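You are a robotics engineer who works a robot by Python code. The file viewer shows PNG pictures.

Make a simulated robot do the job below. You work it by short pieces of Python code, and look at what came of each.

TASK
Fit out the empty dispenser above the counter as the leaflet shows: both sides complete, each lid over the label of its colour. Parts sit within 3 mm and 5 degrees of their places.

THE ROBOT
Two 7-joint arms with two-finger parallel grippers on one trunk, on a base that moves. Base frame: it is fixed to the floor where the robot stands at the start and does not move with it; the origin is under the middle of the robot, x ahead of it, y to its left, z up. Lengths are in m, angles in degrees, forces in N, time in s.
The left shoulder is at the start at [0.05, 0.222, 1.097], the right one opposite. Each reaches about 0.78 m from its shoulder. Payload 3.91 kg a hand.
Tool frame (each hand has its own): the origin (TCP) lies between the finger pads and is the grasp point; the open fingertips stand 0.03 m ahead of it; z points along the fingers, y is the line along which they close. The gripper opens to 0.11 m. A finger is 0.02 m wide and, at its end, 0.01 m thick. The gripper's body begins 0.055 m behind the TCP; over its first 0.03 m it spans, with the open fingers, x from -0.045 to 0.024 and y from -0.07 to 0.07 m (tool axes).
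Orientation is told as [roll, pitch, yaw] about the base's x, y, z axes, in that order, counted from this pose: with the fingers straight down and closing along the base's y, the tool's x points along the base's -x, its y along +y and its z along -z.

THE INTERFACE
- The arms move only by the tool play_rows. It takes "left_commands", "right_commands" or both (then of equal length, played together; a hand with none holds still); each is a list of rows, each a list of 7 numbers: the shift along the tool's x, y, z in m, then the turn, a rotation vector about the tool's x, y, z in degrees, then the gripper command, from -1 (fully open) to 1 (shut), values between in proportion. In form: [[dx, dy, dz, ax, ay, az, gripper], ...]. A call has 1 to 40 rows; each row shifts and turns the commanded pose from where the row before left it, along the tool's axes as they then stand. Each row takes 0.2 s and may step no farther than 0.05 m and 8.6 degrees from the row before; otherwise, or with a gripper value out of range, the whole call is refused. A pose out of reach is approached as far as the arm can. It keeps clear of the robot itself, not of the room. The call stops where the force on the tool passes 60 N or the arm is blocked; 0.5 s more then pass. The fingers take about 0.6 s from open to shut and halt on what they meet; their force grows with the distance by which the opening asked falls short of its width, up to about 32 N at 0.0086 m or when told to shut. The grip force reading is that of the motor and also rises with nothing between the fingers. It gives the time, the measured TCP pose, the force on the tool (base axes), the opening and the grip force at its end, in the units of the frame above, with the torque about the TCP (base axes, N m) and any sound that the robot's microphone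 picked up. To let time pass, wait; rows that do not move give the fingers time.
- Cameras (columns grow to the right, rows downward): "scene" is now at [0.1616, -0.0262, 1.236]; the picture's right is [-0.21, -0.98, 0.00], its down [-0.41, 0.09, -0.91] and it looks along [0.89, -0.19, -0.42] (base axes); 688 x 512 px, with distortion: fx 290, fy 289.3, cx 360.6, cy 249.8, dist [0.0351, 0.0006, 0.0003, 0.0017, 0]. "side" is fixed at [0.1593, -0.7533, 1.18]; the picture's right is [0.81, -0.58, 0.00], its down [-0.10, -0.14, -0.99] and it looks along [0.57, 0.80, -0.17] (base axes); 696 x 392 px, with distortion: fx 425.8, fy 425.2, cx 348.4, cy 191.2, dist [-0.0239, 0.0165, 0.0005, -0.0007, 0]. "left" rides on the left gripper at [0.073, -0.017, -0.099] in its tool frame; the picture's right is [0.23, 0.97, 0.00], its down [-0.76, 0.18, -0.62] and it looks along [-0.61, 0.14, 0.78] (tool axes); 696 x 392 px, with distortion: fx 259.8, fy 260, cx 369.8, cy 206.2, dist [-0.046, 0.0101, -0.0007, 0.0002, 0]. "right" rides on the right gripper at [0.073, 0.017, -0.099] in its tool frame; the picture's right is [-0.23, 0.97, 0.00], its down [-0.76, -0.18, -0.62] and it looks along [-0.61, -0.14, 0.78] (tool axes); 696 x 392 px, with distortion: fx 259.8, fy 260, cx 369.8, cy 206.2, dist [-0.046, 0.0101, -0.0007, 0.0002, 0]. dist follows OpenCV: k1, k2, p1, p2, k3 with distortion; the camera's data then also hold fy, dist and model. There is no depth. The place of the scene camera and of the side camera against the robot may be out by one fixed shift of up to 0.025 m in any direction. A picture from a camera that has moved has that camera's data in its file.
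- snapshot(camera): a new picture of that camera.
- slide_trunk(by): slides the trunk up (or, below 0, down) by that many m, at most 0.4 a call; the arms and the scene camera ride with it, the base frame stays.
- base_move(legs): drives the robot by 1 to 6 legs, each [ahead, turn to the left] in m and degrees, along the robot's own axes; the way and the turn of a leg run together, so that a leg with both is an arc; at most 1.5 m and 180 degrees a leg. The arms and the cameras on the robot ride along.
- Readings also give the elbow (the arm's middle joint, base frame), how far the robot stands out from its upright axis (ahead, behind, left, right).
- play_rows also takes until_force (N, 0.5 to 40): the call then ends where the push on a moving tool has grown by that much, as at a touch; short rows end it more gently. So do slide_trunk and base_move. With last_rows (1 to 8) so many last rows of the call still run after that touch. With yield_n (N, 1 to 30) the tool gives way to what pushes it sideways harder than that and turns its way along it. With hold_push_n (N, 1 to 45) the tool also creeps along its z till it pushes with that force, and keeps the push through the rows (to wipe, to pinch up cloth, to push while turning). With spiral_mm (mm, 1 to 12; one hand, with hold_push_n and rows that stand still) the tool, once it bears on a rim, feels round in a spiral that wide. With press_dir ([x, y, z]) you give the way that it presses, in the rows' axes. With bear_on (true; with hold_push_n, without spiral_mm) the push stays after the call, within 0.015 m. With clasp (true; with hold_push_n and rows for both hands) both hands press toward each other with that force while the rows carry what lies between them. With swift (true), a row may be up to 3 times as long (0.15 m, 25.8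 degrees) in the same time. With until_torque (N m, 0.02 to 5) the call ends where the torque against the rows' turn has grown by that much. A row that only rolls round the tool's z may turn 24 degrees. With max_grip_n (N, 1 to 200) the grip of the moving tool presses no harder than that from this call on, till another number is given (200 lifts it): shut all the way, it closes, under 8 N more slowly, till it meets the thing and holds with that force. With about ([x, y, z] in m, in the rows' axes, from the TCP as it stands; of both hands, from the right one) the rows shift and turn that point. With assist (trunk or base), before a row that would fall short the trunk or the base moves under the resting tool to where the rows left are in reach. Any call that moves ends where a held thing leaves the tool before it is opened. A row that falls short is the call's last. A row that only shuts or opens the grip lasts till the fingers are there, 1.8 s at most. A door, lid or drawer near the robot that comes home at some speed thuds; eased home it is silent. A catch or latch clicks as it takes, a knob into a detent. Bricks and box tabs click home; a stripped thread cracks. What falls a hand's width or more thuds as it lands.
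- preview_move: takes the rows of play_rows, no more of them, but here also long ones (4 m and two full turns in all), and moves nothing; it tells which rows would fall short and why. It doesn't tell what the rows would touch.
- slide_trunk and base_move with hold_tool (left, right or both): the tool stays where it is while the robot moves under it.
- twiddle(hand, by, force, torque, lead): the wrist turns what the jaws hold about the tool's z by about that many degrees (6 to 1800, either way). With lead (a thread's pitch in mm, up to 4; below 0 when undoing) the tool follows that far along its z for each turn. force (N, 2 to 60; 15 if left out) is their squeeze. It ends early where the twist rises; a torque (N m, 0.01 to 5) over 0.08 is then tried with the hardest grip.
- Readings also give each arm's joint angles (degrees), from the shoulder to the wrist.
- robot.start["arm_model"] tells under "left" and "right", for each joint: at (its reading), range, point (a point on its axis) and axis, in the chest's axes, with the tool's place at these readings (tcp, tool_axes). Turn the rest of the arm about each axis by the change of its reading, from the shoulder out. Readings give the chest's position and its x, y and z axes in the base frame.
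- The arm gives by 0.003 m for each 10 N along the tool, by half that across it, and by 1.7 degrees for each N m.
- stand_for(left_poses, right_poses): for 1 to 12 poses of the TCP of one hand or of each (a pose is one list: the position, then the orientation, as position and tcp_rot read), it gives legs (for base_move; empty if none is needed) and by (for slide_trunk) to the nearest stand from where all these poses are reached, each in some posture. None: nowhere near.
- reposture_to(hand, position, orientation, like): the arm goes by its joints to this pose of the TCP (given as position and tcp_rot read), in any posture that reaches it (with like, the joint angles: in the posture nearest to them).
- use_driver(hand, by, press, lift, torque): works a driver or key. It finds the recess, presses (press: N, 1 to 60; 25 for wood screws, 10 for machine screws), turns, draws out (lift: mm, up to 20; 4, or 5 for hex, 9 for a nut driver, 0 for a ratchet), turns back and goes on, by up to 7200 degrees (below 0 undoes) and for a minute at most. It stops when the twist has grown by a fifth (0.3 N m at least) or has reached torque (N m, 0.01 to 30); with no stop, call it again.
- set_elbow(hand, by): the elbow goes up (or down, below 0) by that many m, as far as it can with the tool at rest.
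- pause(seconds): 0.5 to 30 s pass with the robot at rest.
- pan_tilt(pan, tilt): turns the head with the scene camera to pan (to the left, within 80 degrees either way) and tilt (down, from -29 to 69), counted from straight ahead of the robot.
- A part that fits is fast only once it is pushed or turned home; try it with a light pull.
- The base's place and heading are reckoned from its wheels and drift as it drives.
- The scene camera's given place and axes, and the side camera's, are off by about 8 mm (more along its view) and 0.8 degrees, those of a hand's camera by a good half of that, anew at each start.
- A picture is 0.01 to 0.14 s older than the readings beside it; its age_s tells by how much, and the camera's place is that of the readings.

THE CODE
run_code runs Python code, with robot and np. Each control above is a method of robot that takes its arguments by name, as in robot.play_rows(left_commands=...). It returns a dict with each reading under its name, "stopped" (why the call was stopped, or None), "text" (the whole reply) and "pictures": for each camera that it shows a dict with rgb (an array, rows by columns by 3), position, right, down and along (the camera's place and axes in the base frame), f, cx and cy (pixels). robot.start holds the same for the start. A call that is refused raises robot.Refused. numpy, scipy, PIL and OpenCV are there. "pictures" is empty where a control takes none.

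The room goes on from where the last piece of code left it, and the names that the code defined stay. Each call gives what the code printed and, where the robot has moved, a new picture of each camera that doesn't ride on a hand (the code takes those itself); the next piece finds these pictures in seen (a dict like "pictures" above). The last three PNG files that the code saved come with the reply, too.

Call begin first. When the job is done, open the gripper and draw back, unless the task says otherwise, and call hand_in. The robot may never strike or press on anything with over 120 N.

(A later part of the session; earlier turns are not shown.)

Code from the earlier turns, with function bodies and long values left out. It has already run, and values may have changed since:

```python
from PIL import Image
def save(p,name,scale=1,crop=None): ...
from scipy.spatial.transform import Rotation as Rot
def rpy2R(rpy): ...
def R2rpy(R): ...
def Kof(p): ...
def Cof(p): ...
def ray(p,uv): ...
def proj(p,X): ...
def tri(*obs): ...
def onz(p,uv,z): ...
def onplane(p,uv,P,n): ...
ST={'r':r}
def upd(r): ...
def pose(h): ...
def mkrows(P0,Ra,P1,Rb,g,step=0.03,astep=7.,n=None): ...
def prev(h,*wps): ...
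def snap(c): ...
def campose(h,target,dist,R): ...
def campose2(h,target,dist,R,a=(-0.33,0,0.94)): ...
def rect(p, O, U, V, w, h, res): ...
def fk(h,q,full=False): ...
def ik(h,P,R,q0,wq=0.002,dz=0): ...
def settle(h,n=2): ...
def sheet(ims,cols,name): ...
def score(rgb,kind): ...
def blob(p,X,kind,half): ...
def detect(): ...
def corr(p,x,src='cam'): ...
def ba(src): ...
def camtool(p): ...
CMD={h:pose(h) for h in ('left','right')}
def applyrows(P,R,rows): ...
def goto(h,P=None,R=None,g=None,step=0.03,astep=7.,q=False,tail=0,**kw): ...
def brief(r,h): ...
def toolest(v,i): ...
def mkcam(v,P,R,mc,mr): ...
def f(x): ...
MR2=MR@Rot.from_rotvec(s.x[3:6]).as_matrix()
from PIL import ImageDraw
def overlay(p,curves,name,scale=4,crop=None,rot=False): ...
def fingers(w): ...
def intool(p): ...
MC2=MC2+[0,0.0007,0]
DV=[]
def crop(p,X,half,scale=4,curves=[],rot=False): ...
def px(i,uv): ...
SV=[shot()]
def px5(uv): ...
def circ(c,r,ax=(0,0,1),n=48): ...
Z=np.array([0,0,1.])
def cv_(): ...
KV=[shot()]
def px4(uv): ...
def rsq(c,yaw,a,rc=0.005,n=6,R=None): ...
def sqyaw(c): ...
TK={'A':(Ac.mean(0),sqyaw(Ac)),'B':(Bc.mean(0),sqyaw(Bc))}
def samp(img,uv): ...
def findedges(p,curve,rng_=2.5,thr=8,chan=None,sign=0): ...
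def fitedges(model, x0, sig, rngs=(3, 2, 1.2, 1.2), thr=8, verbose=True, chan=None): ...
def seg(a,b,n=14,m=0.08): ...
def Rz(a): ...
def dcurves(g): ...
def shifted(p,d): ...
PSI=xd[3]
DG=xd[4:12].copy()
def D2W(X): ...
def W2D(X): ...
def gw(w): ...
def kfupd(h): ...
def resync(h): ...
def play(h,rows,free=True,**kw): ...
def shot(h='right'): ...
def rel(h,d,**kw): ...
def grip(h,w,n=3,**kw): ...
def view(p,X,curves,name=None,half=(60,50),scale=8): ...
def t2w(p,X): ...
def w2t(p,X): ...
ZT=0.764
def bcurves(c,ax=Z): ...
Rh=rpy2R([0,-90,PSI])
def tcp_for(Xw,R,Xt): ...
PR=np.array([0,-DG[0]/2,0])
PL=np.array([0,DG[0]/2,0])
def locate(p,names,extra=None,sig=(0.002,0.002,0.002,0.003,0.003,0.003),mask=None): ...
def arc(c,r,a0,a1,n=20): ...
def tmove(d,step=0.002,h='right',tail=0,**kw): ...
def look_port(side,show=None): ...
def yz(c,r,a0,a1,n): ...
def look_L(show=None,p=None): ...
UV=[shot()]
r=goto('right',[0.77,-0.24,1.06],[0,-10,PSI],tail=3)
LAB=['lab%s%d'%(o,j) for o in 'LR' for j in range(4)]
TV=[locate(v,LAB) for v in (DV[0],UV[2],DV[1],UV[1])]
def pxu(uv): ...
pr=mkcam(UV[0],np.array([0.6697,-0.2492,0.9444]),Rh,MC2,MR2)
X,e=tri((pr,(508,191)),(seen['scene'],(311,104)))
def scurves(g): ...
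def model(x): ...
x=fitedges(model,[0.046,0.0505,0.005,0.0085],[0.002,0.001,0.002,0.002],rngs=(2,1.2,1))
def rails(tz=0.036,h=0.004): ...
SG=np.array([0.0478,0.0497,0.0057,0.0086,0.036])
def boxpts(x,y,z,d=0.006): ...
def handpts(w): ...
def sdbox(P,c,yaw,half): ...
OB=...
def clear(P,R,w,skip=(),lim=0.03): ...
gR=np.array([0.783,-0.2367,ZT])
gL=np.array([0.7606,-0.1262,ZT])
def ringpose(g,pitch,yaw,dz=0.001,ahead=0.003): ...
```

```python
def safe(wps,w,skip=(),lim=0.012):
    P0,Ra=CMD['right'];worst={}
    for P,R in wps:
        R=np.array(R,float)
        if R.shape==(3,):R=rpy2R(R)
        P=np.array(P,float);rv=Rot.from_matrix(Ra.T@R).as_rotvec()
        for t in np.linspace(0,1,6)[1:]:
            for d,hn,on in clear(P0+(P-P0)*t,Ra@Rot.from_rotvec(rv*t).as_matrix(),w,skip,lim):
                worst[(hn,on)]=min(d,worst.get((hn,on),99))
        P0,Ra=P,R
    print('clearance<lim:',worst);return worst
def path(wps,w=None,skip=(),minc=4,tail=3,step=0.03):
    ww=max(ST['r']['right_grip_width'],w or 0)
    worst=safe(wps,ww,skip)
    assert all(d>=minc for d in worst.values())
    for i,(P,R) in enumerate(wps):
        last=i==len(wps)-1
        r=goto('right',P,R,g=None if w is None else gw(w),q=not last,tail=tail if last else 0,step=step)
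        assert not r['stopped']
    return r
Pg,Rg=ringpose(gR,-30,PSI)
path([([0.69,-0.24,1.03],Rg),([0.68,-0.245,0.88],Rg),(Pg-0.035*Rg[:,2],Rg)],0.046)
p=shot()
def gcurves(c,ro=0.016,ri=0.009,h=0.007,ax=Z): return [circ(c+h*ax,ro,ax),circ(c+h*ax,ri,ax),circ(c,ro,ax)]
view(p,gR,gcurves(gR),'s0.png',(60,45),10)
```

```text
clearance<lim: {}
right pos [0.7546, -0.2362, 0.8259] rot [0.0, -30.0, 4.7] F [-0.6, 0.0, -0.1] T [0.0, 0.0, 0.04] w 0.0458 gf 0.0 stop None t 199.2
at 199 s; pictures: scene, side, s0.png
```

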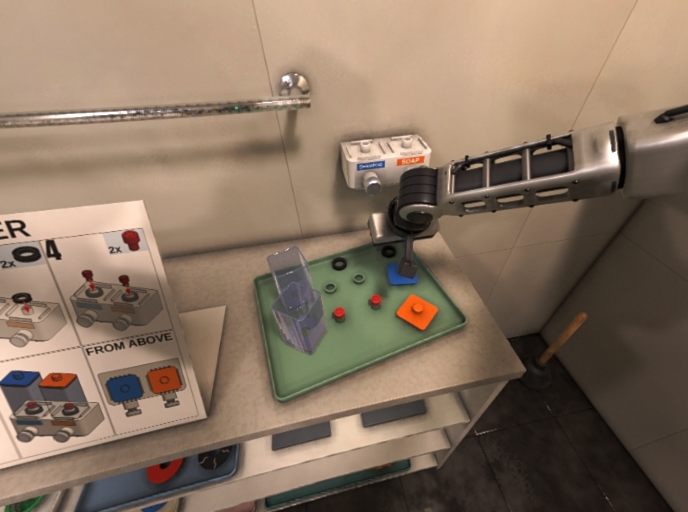

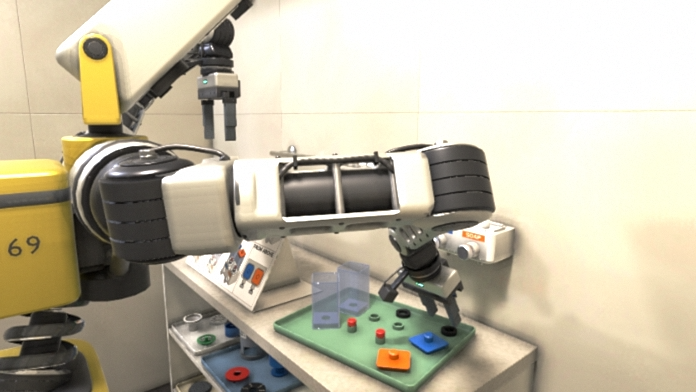

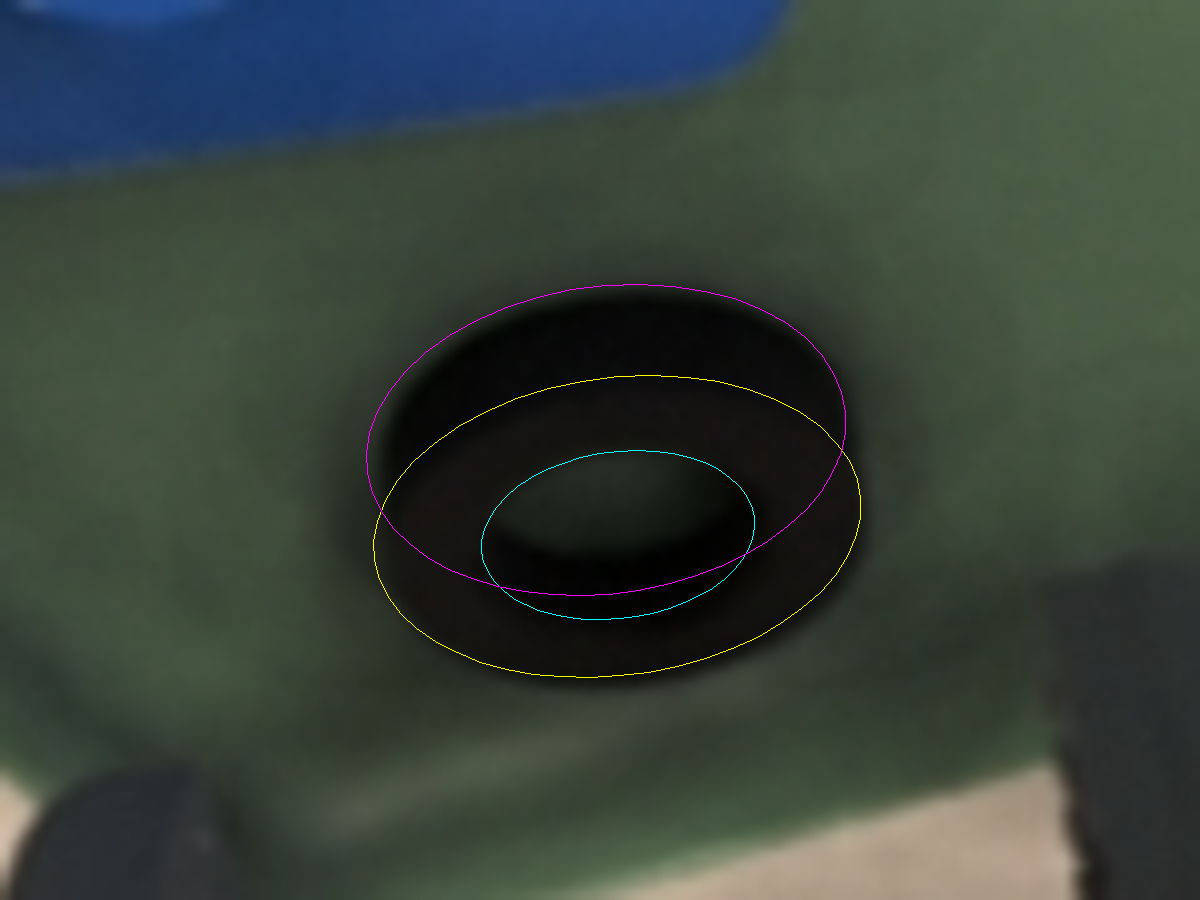

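```python
v=UV[2]
im=Image.fromarray(rect(KV[0],[0.86,0.0,0.772],[0,-1,0],[-1,0,0],0.34,0.3,0.0004));
im2=Image.fromarray(rect(SV[2],[0.86,-0.1,0.772],[0,-1,0],[-1,0,0],0.24,0.2,0.0003));d=ImageDraw.Draw(im2)
for s_ in(1,-1):
    c=Pg+np.array([[0.01,s_*0.021,0.03],[-0.01,s_*0.021,0.03],[-0.01,s_*0.031,0.03],[0.01,s_*0.031,0.03],[0.01,s_*0.021,0.03]])@Rg.T
    d.line([((-0.1-y)/0.0003,(0.86-x)/0.0003) for x,y,z in c],fill='yellow')
im2.save('s0.png');im.save('s1.png')
```

```text
at 199 s; pictures: s0.png, s1.png
```

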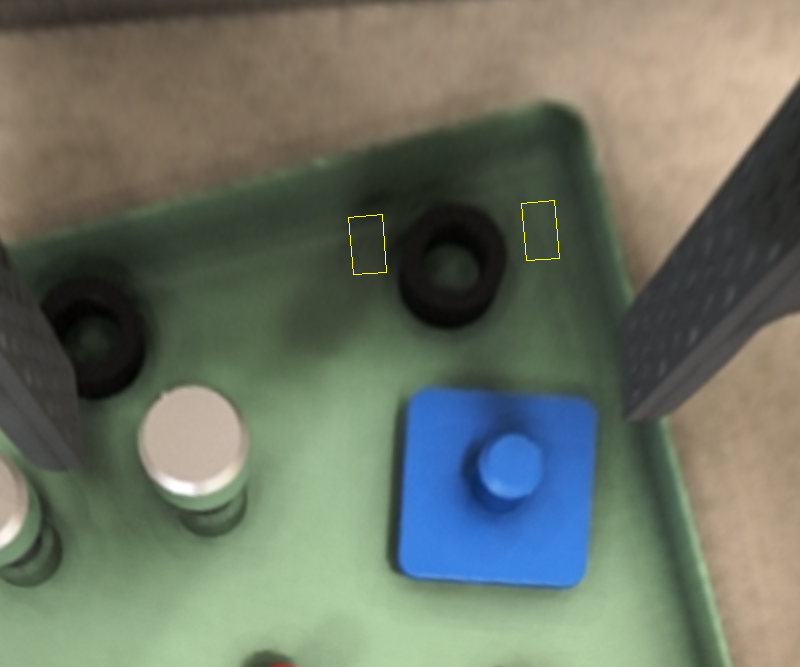

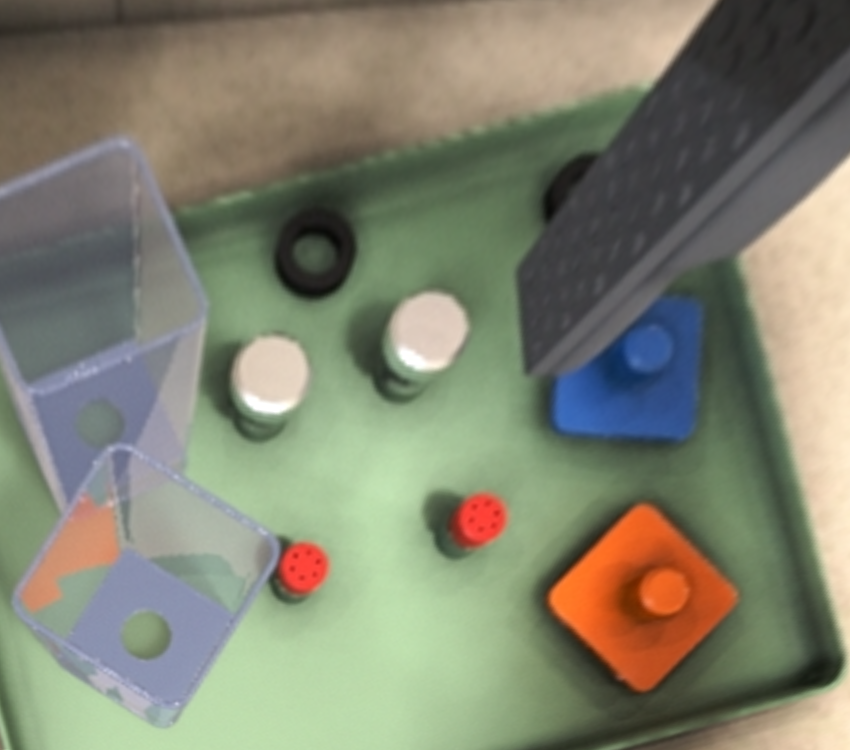

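```python
gR=gR+[0.0005,0.0005,0]
Pg,Rg=ringpose(gR,-30,PSI)
goto('right',Pg+0.012*Z,Rg,g=gw(0.041),step=0.008,q=True)
r=goto('right',Pg-0.003*Z,step=0.0015,until_force=2.5)
print('expected touch z',Pg[2]-0.001)
rel('right',[0,0,0.0012],tail=2)
p0=shot();print(w2t(p0,gR))
view(p0,gR,gcurves(gR),'s0.png',(70,45),9)
```

```text
right pos [0.7727, -0.2365, 0.7958] rot [0.0, -30.0, 4.5] F [-0.8, -0.7, 0.7] T [0.0, 0.01, 0.02] w 0.0406 gf 0.3 stop stopped in row 11 (right hand): the force on the tool changed by as much as was asked; the commanded pose now lies on the row's line, as far along as the tool got t 203.5
   > stopped in row 11 (right hand): the force on the tool changed by as much as was asked; the commanded pose now lies on the row's line, as far along as the tool got
expected touch z 0.7949807621135332
right pos [0.7721, -0.2365, 0.7958] rot [-0.1, -30.0, 4.6] F [-0.2, 0.3, 0.8] T [0.02, 0.0, 0.0] w 0.0406 gf 0.0 stop None t 204.1
[ 0.0073 -0.0001  0.033 ]
at 204 s; pictures: scene, side, s0.png
```

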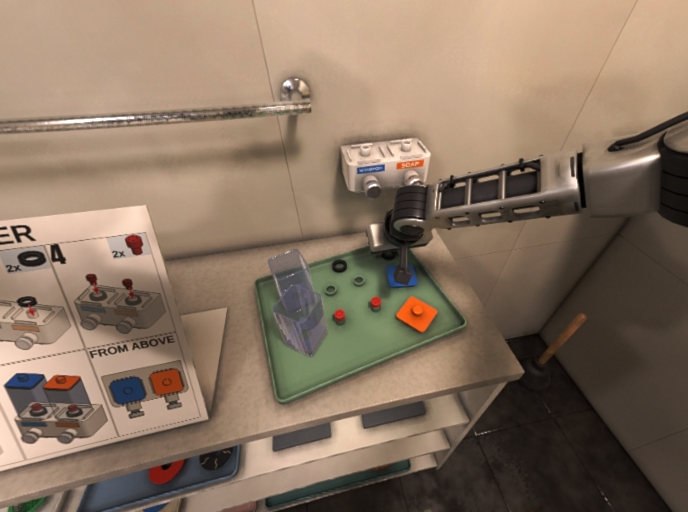

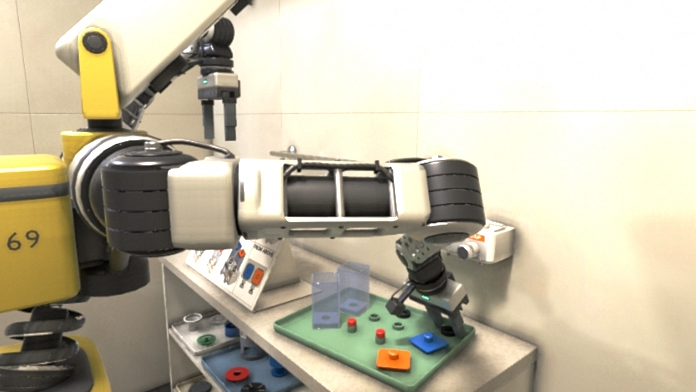

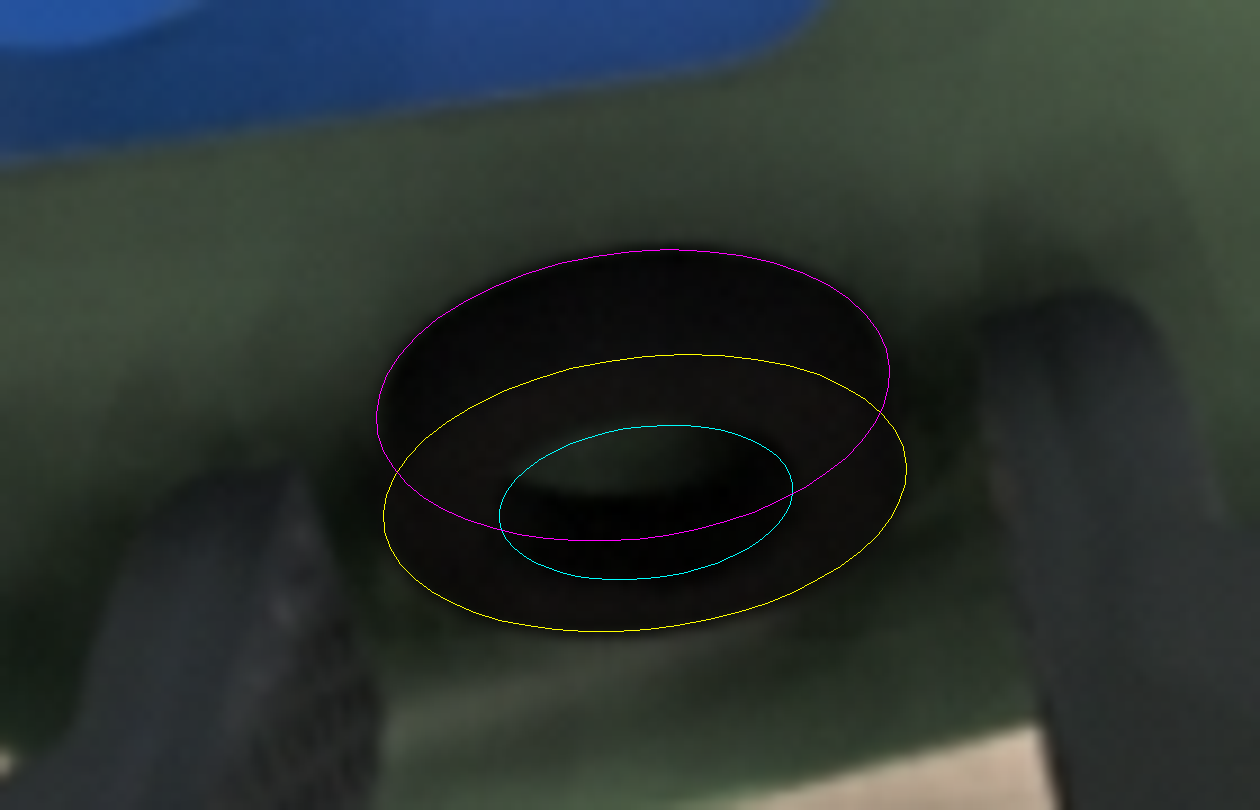

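```python
grip('right',0.0,7,max_grip_n=20)
p1=shot();gt=w2t(p0,gR);ga=p0['tool'][1].T@Z
rel('right',[-0.003,0,0.012],step=0.004,q=True)
tmove([0,0,-0.04],step=0.015,q=True)
path([([0.69,-0.245,0.88],Rg)])
p=shot()
def gc(q): return [t2w(q,c) for c in gcurves(gt,ax=ga)]
sheet([view(q,t2w(q,gt),gc(q),None,(50,40),7) for q in(p1,p)],2,'s0.png')
```

```text
right pos [0.7722, -0.2367, 0.7959] rot [-0.1, -30.0, 4.6] F [-1.5, -0.3, 0.5] T [0.01, 0.02, 0.01] w 0.0308 gf 18.5 stop None t 206.3
clearance<lim: {}
right pos [0.6888, -0.2459, 0.8804] rot [-0.1, -30.0, 4.5] F [0.3, 0.3, -1.3] T [0.0, 0.01, -0.01] w 0.0308 gf 18.4 stop None t 209.9
at 210 s; pictures: scene, side, s0.png
```

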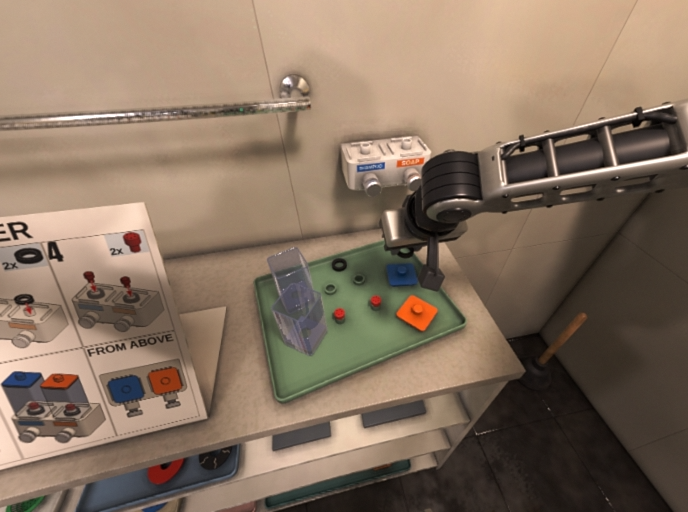

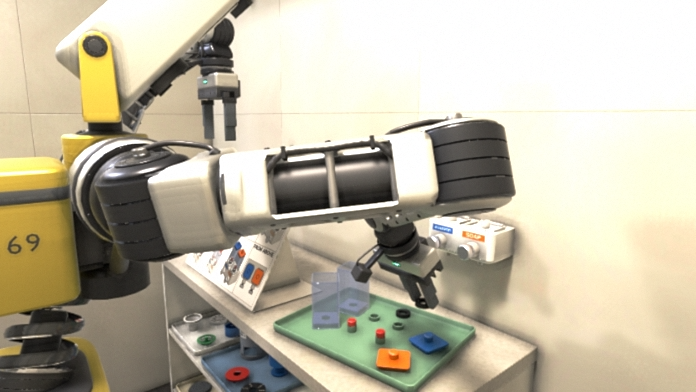

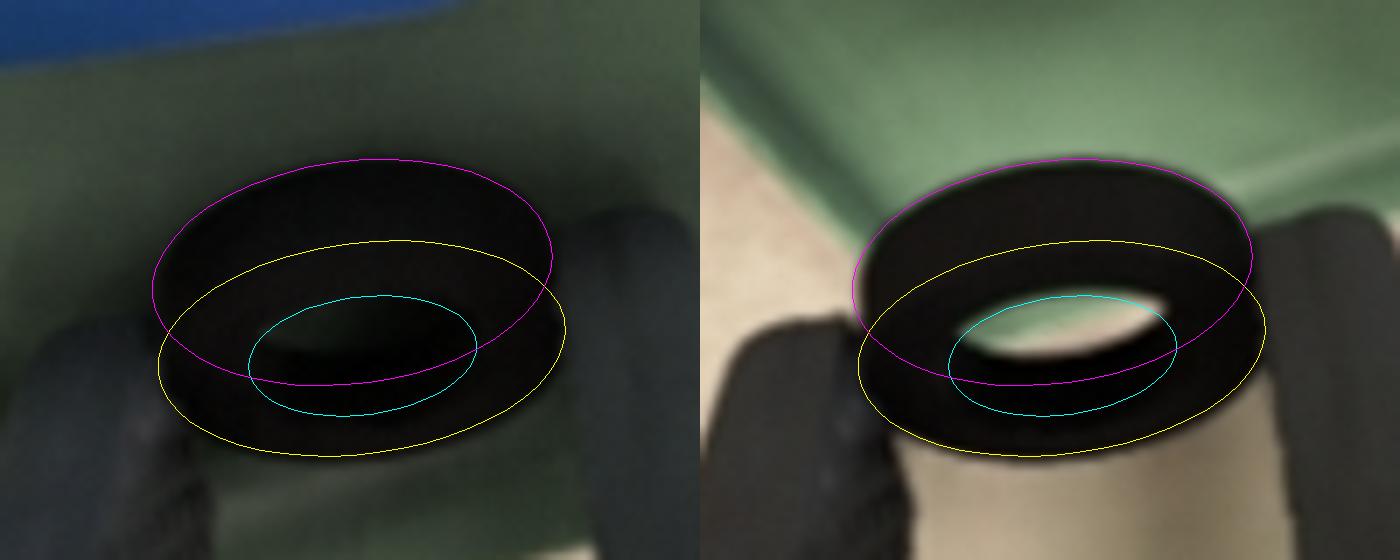

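```python
SR=np.array([SG[0],-DG[0]/2,SG[1]]);SL=np.array([SG[0],DG[0]/2,SG[1]])
gt=gt+[0,0.0002,0]
def over(S,Xt,curves,dz,names=LAB,show=None,half=(90,60),scale=7):
    p=shot();q=locate(p,names)
    X=W2D(t2w(q,Xt));e=X-S
    print('part rel target (D frame, mm)',(e*1000).round(2),'shift',((q['tool'][0]-p['tool'][0])*1000).round(1))
    if show: view(q,t2w(q,Xt),q['cur']+[D2W(c) for k,c in scurves(SG).items()]+curves(q),show,half,scale)
    return e,q
def dmove(d,**kw):
    kw.setdefault('step',0.003);return rel('right',Rz(PSI)@np.array(d),**kw)
path([([0.69,-0.25,1.03],Rg),(tcp_for(D2W(SR+[-0.03,0,0.03]),Rg,gt),Rg),(tcp_for(D2W(SR+[0,0,0.012]),Rg,gt),Rg)],step=0.02)
e,q=over(SR,gt,gc,0,show='s0.png')
```

```text
clearance<lim: {}
right pos [0.8253, -0.2688, 1.0373] rot [0.0, -29.9, 4.6] F [-0.3, -0.4, 0.2] T [0.02, 0.0, -0.01] w 0.0307 gf 18.5 stop None t 214.8
edges 74 med res px 0.057
part rel target (D frame, mm) [ 0.9  -0.51 11.45] shift [ 0.6 -0.4 -0.2]
at 215 s; pictures: scene, side, s0.png
```

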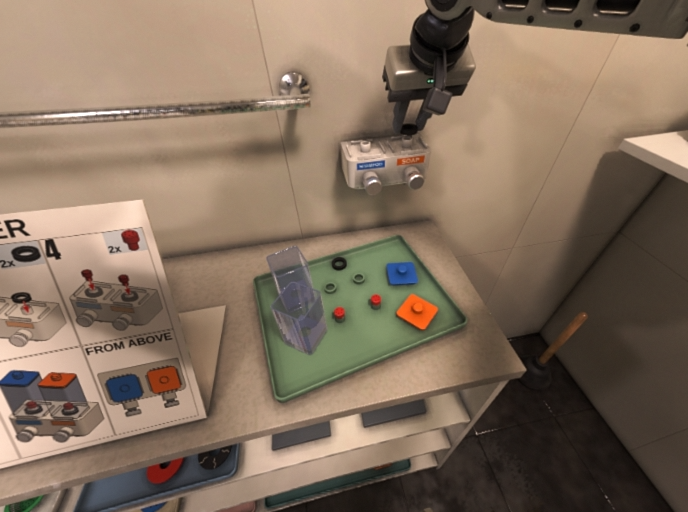

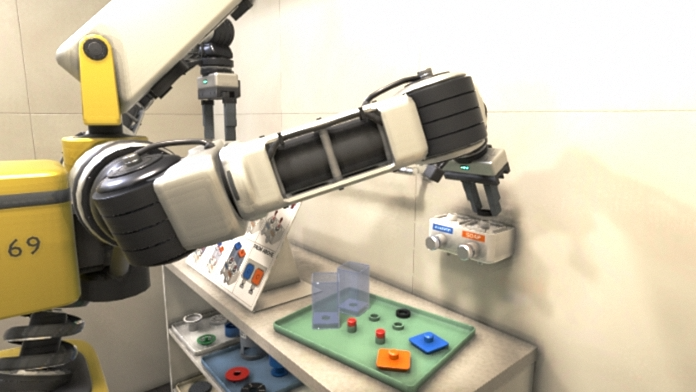

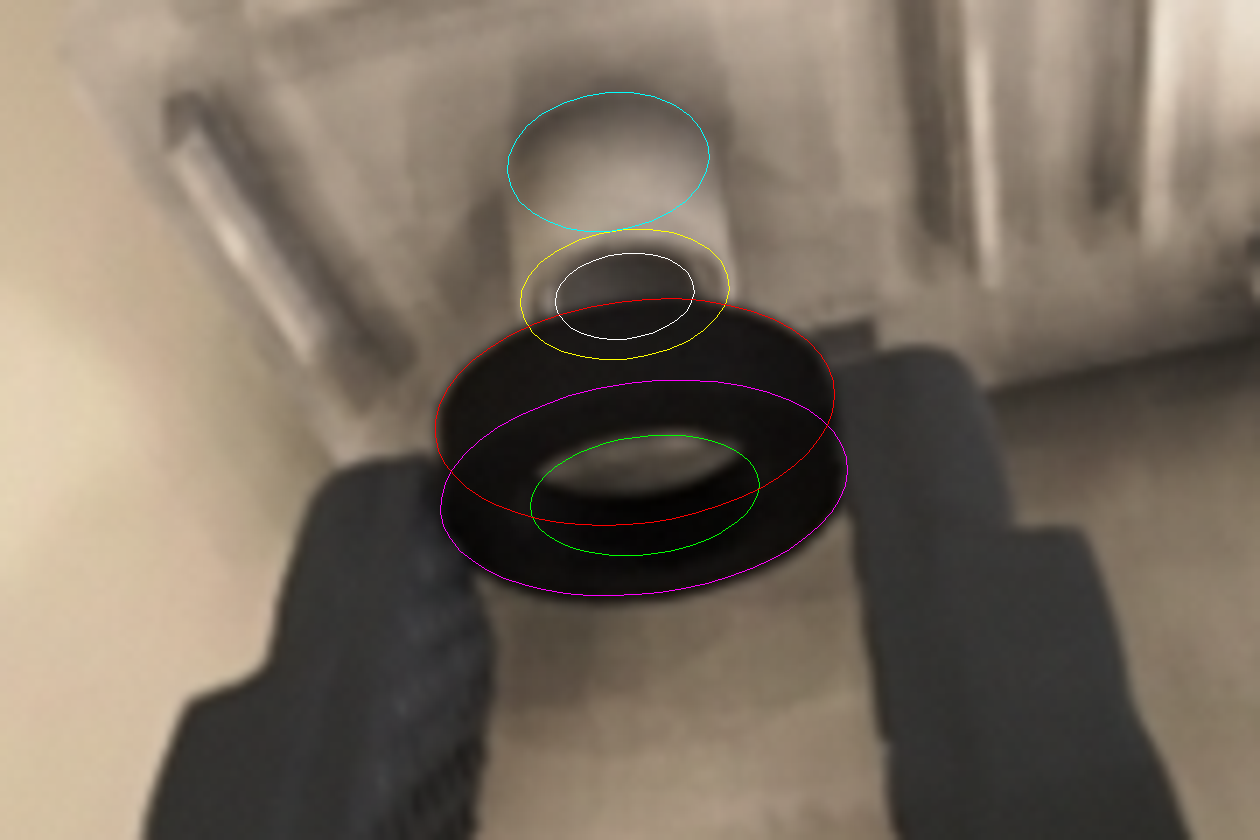

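```python
dmove([-e[0]-0.0003,-e[1],-0.008],tail=3)
e,q=over(SR,gt,gc,0)
if np.hypot(e[0]+0.0003,e[1])>0.0006:
    dmove([-0.7*(e[0]+0.0003),-0.7*e[1],-0.001],tail=3);e,q=over(SR,gt,gc,0)
r=dmove([0,0,-e[2]-0.016],step=0.001,until_force=3)
e,q=over(SR,gt,gc,0,show='s0.png')
```

```text
right pos [0.8234, -0.268, 1.0294] rot [0.0, -29.9, 4.6] F [0.1, -0.2, 0.1] T [0.02, 0.01, 0.03] w 0.0307 gf 18.6 stop None t 216.1
edges 76 med res px 0.065
part rel target (D frame, mm) [-0.71 -0.75  4.42] shift [ 0.2 -1.4  0.7]
right pos [0.8225, -0.2692, 1.0297] rot [0.0, -29.9, 4.6] F [0.4, 0.0, -0.6] T [0.02, -0.01, -0.02] w 0.0307 gf 18.7 stop None t 217.0
edges 76 med res px 0.051
part rel target (D frame, mm) [-0.41  0.32  3.28] shift [0.7 0.1 0.4]
right pos [0.8227, -0.2683, 1.0257] rot [0.0, -29.9, 4.6] F [0.2, 0.1, 0.6] T [0.01, -0.01, -0.05] w 0.031 gf 18.7 stop stopped in row 8 (right hand): the force on the tool changed by as much as was asked; the commanded pose now lies on the row's line, as far along as the tool got t 219.0
   > stopped in row 8 (right hand): the force on the tool changed by as much as was asked; the commanded pose now lies on the row's line, as far along as the tool got
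edges 76 med res px 0.054
part rel target (D frame, mm) [-0.88  0.14 -0.44] shift [-0.  -0.5 -0.2]
at 219 s; pictures: scene, side, s0.png
```

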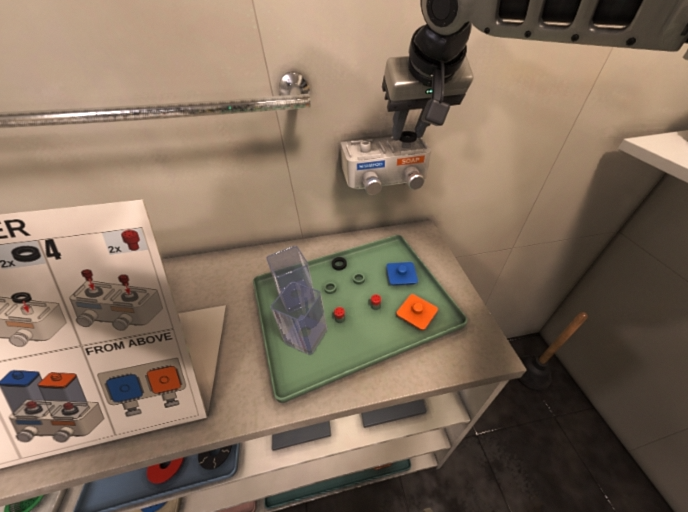

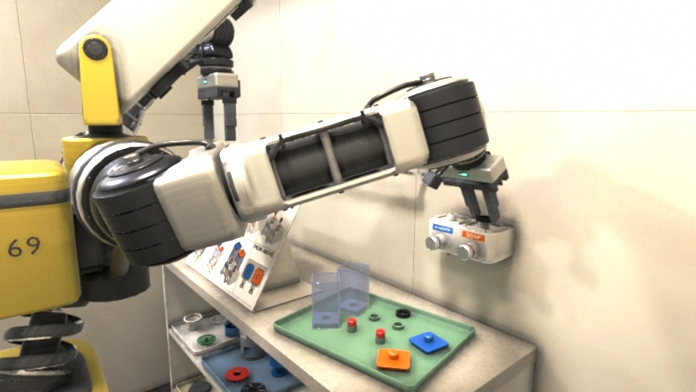

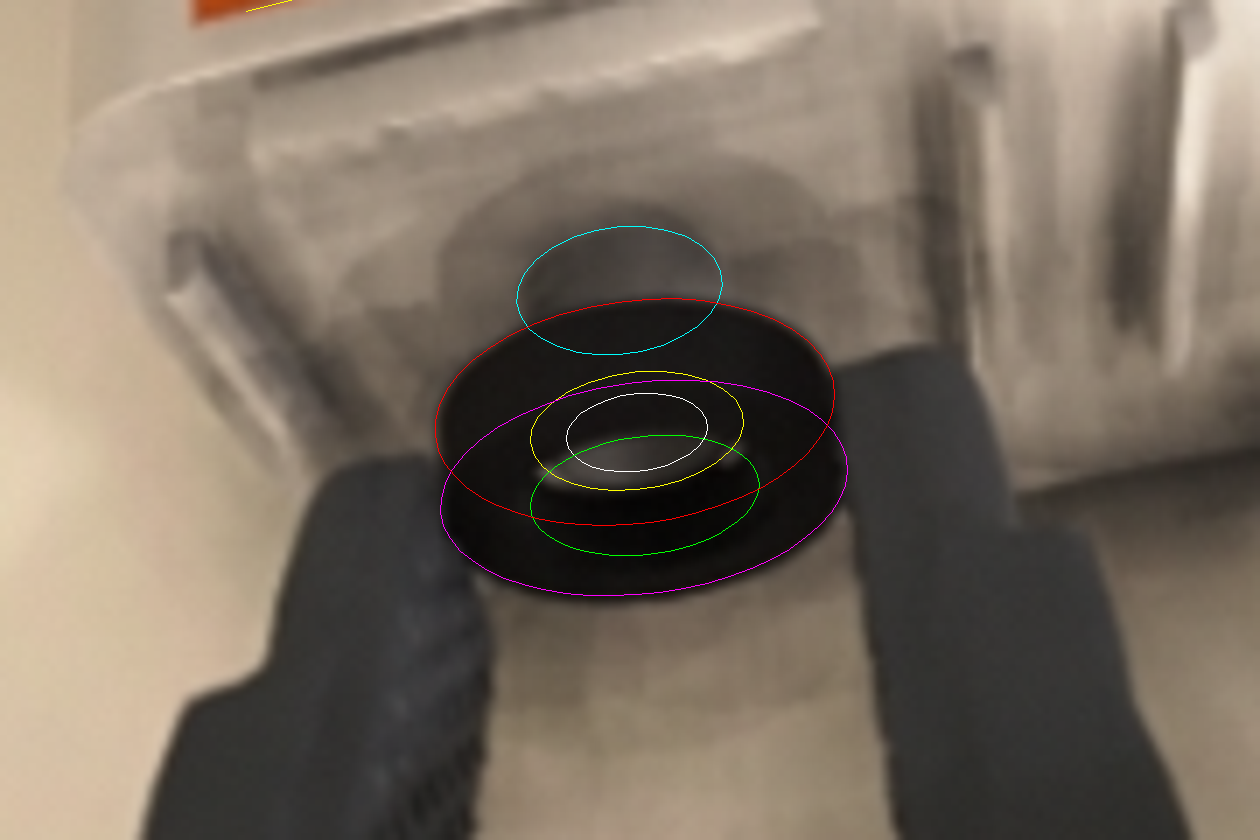

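```python
dmove([0.0011,-0.0001,0.002],tail=3)
e,q=over(SR,gt,gc,0)
r=dmove([0,0,-e[2]-0.016],step=0.001,until_force=3)
e,q=over(SR,gt,gc,0,show='s0.png')
```

```text
right pos [0.8237, -0.2674, 1.0271] rot [0.0, -29.9, 4.6] F [0.5, -0.4, -0.2] T [0.01, 0.02, -0.04] w 0.031 gf 18.3 stop None t 219.9
edges 76 med res px 0.06
part rel target (D frame, mm) [0.67 1.01 1.05] shift [ 0.4 -0.  -0. ]
right pos [0.8251, -0.2685, 1.0219] rot [-0.1, -29.9, 4.5] F [0.5, -0.1, -0.2] T [-0.01, 0.01, 0.01] w 0.031 gf 18.1 stop stopped in row 6 (right hand): the force on the tool changed by as much as was asked; the commanded pose now lies on the row's line, as far along as the tool got t 221.7
   > stopped in row 6 (right hand): the force on the tool changed by as much as was asked; the commanded pose now lies on the row's line, as far along as the tool got
edges 76 med res px 0.06
part rel target (D frame, mm) [ 0.79  0.08 -3.76] shift [ 0.3 -0.2  0.4]
at 222 s; pictures: scene, side, s0.png
```

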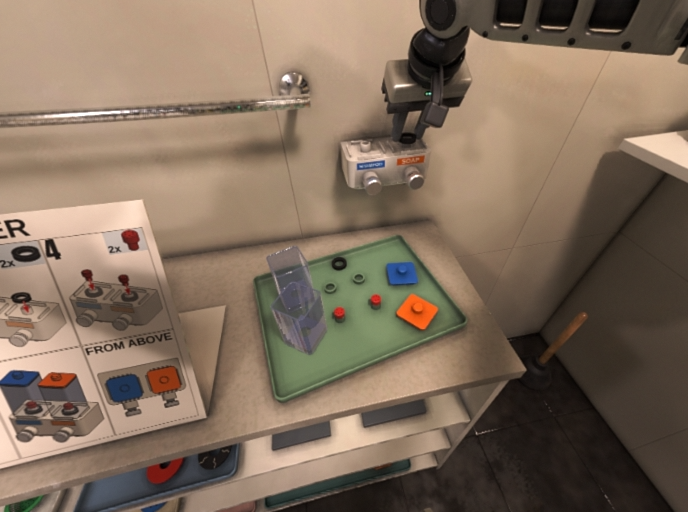

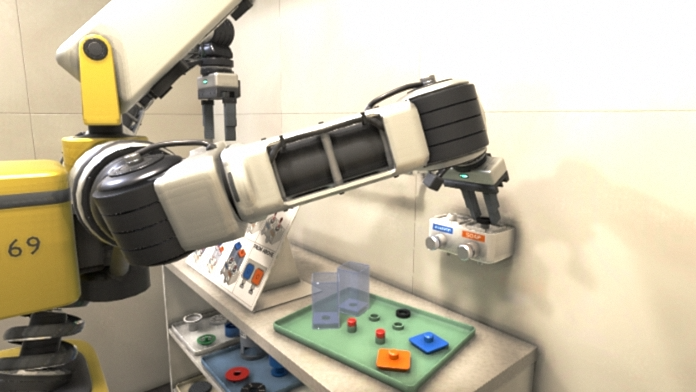

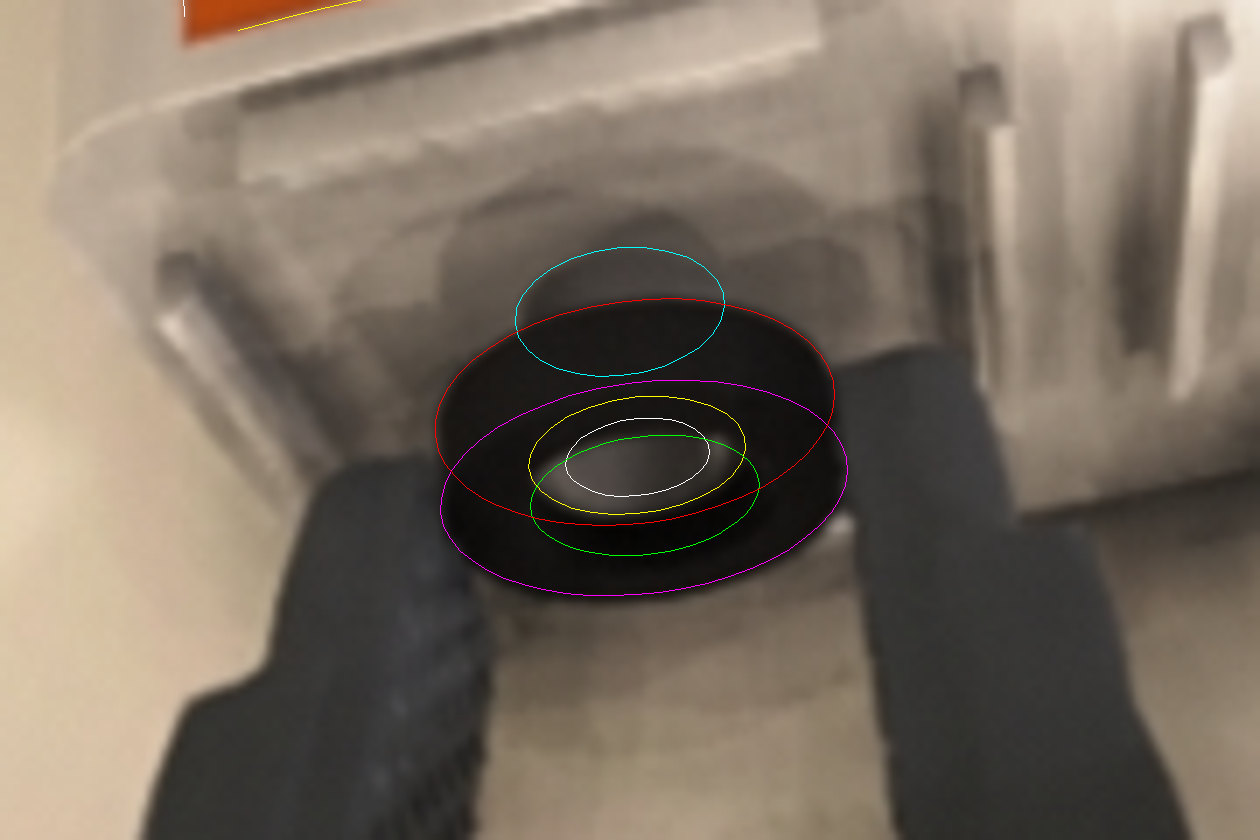

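```python
r=dmove([0,0,-0.014],step=0.001,until_force=7)
e,q=over(SR,gt,gc,0,show='s0.png')
```

```text
right pos [0.8251, -0.2691, 1.0139] rot [0.3, -30.1, 4.4] F [3.2, 0.7, -2.1] T [0.0, -0.02, -0.02] w 0.031 gf 18.5 stop stopped in row 14 (right hand): the force on the tool changed by as much as was asked; the commanded pose now lies on the row's line, as far along as the tool got t 225.0
   > stopped in row 14 (right hand): the force on the tool changed by as much as was asked; the commanded pose now lies on the row's line, as far along as the tool got
edges 76 med res px 0.061
part rel target (D frame, mm) [  0.86  -0.01 -12.57] shift [-0.1 -0.5  0.1]
at 225 s; pictures: scene, side, s0.png
```

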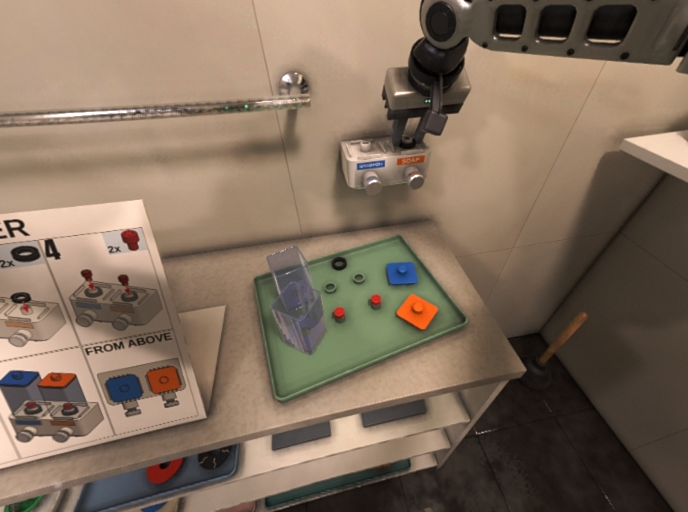

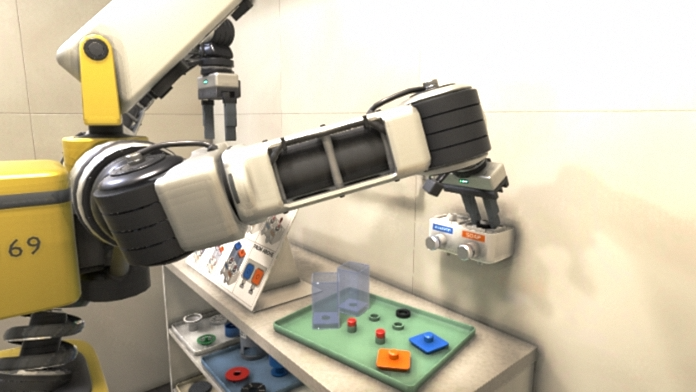

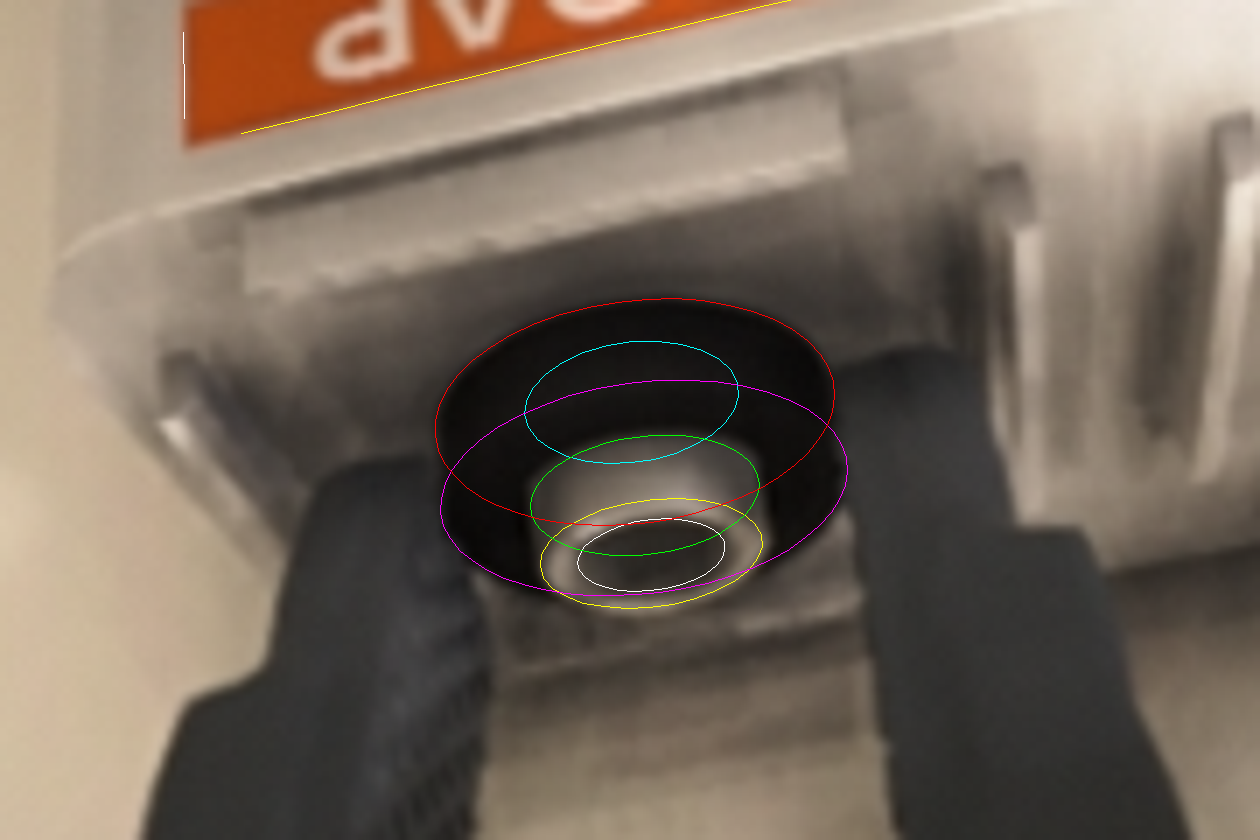

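```python
r=dmove([0.0004,0,-0.007],step=0.0007,until_force=12)
e,q=over(SR,gt,gc,0,show='s0.png')
```

```text
right pos [0.8251, -0.269, 1.0114] rot [0.0, -30.7, 4.4] F [2.6, -0.6, 5.2] T [-0.04, -0.09, -0.01] w 0.0305 gf 18.1 stop None t 227.5
edges 76 med res px 0.066
part rel target (D frame, mm) [  0.82   0.06 -13.96] shift [-0.5  0.1  0.7]
at 228 s; pictures: scene, side, s0.png
```

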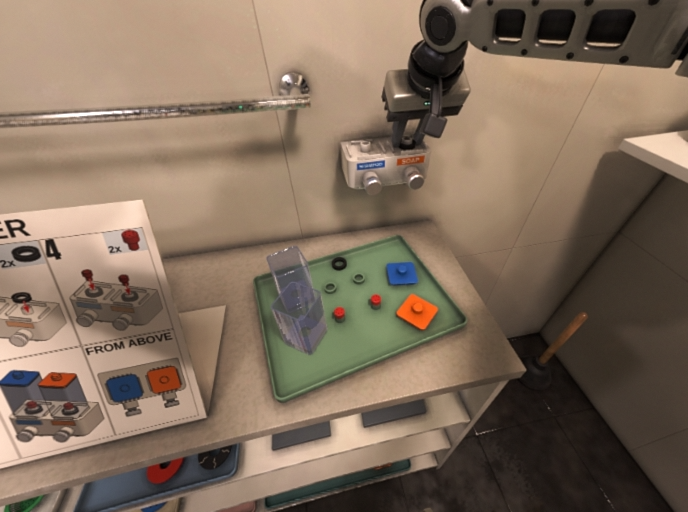

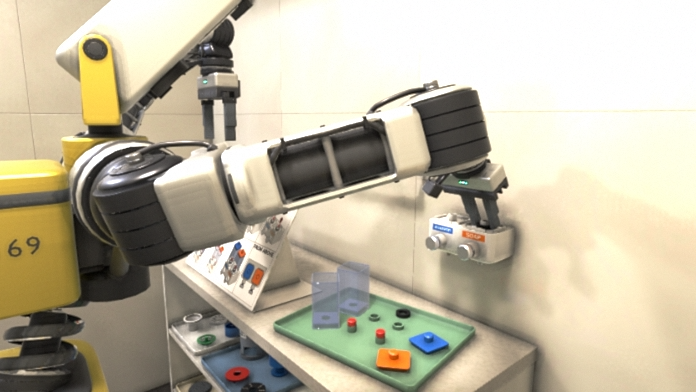

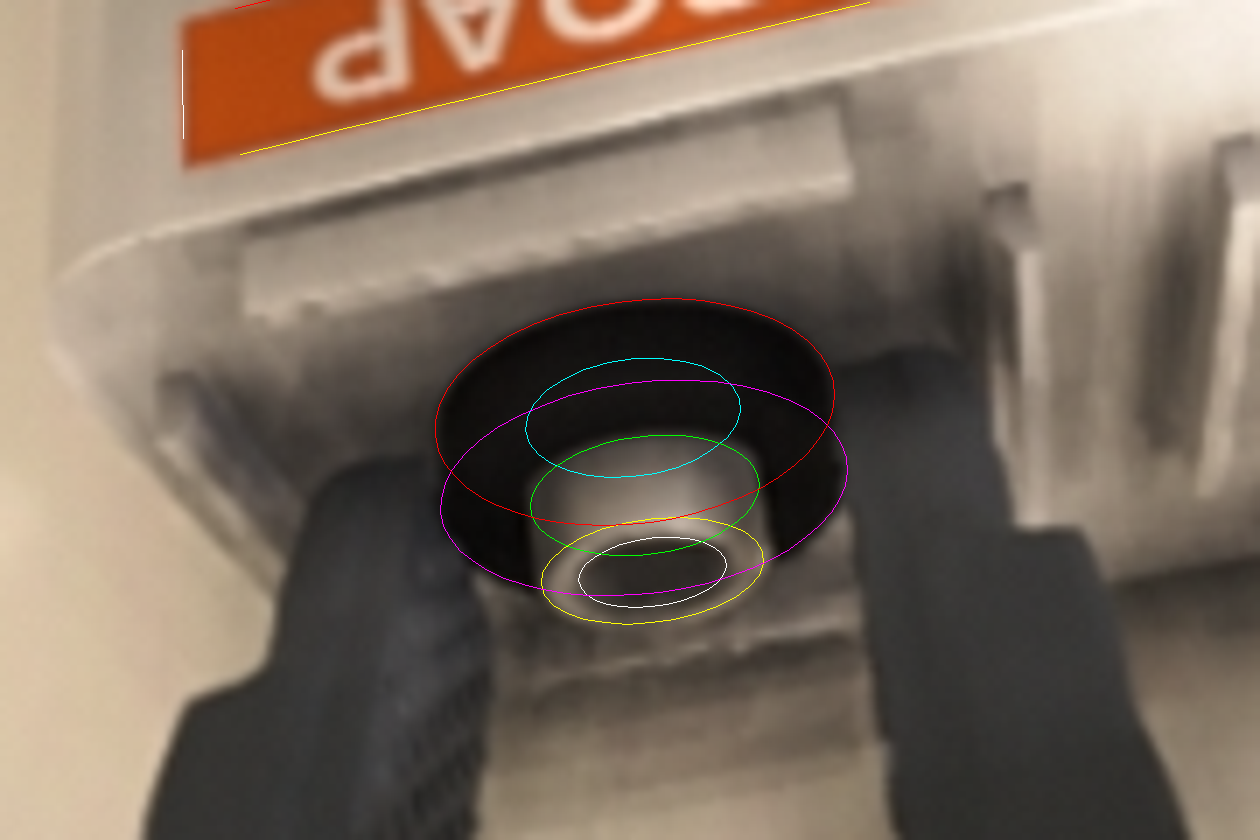

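```python
r=dmove([0,0,-0.003],step=0.0007,tail=3,free=False)
e,q=over(SR,gt,gc,0,show='s0.png')
```

```text
right pos [0.8249, -0.269, 1.0111] rot [0.1, -31.0, 4.4] F [3.1, -1.9, 8.3] T [-0.07, -0.14, -0.02] w 0.0305 gf 18.2 stop None t 229.2
edges 76 med res px 0.069
part rel target (D frame, mm) [  0.86   0.11 -14.12] shift [-0.6  0.2  0.7]
at 229 s; pictures: scene, side, s0.png
```

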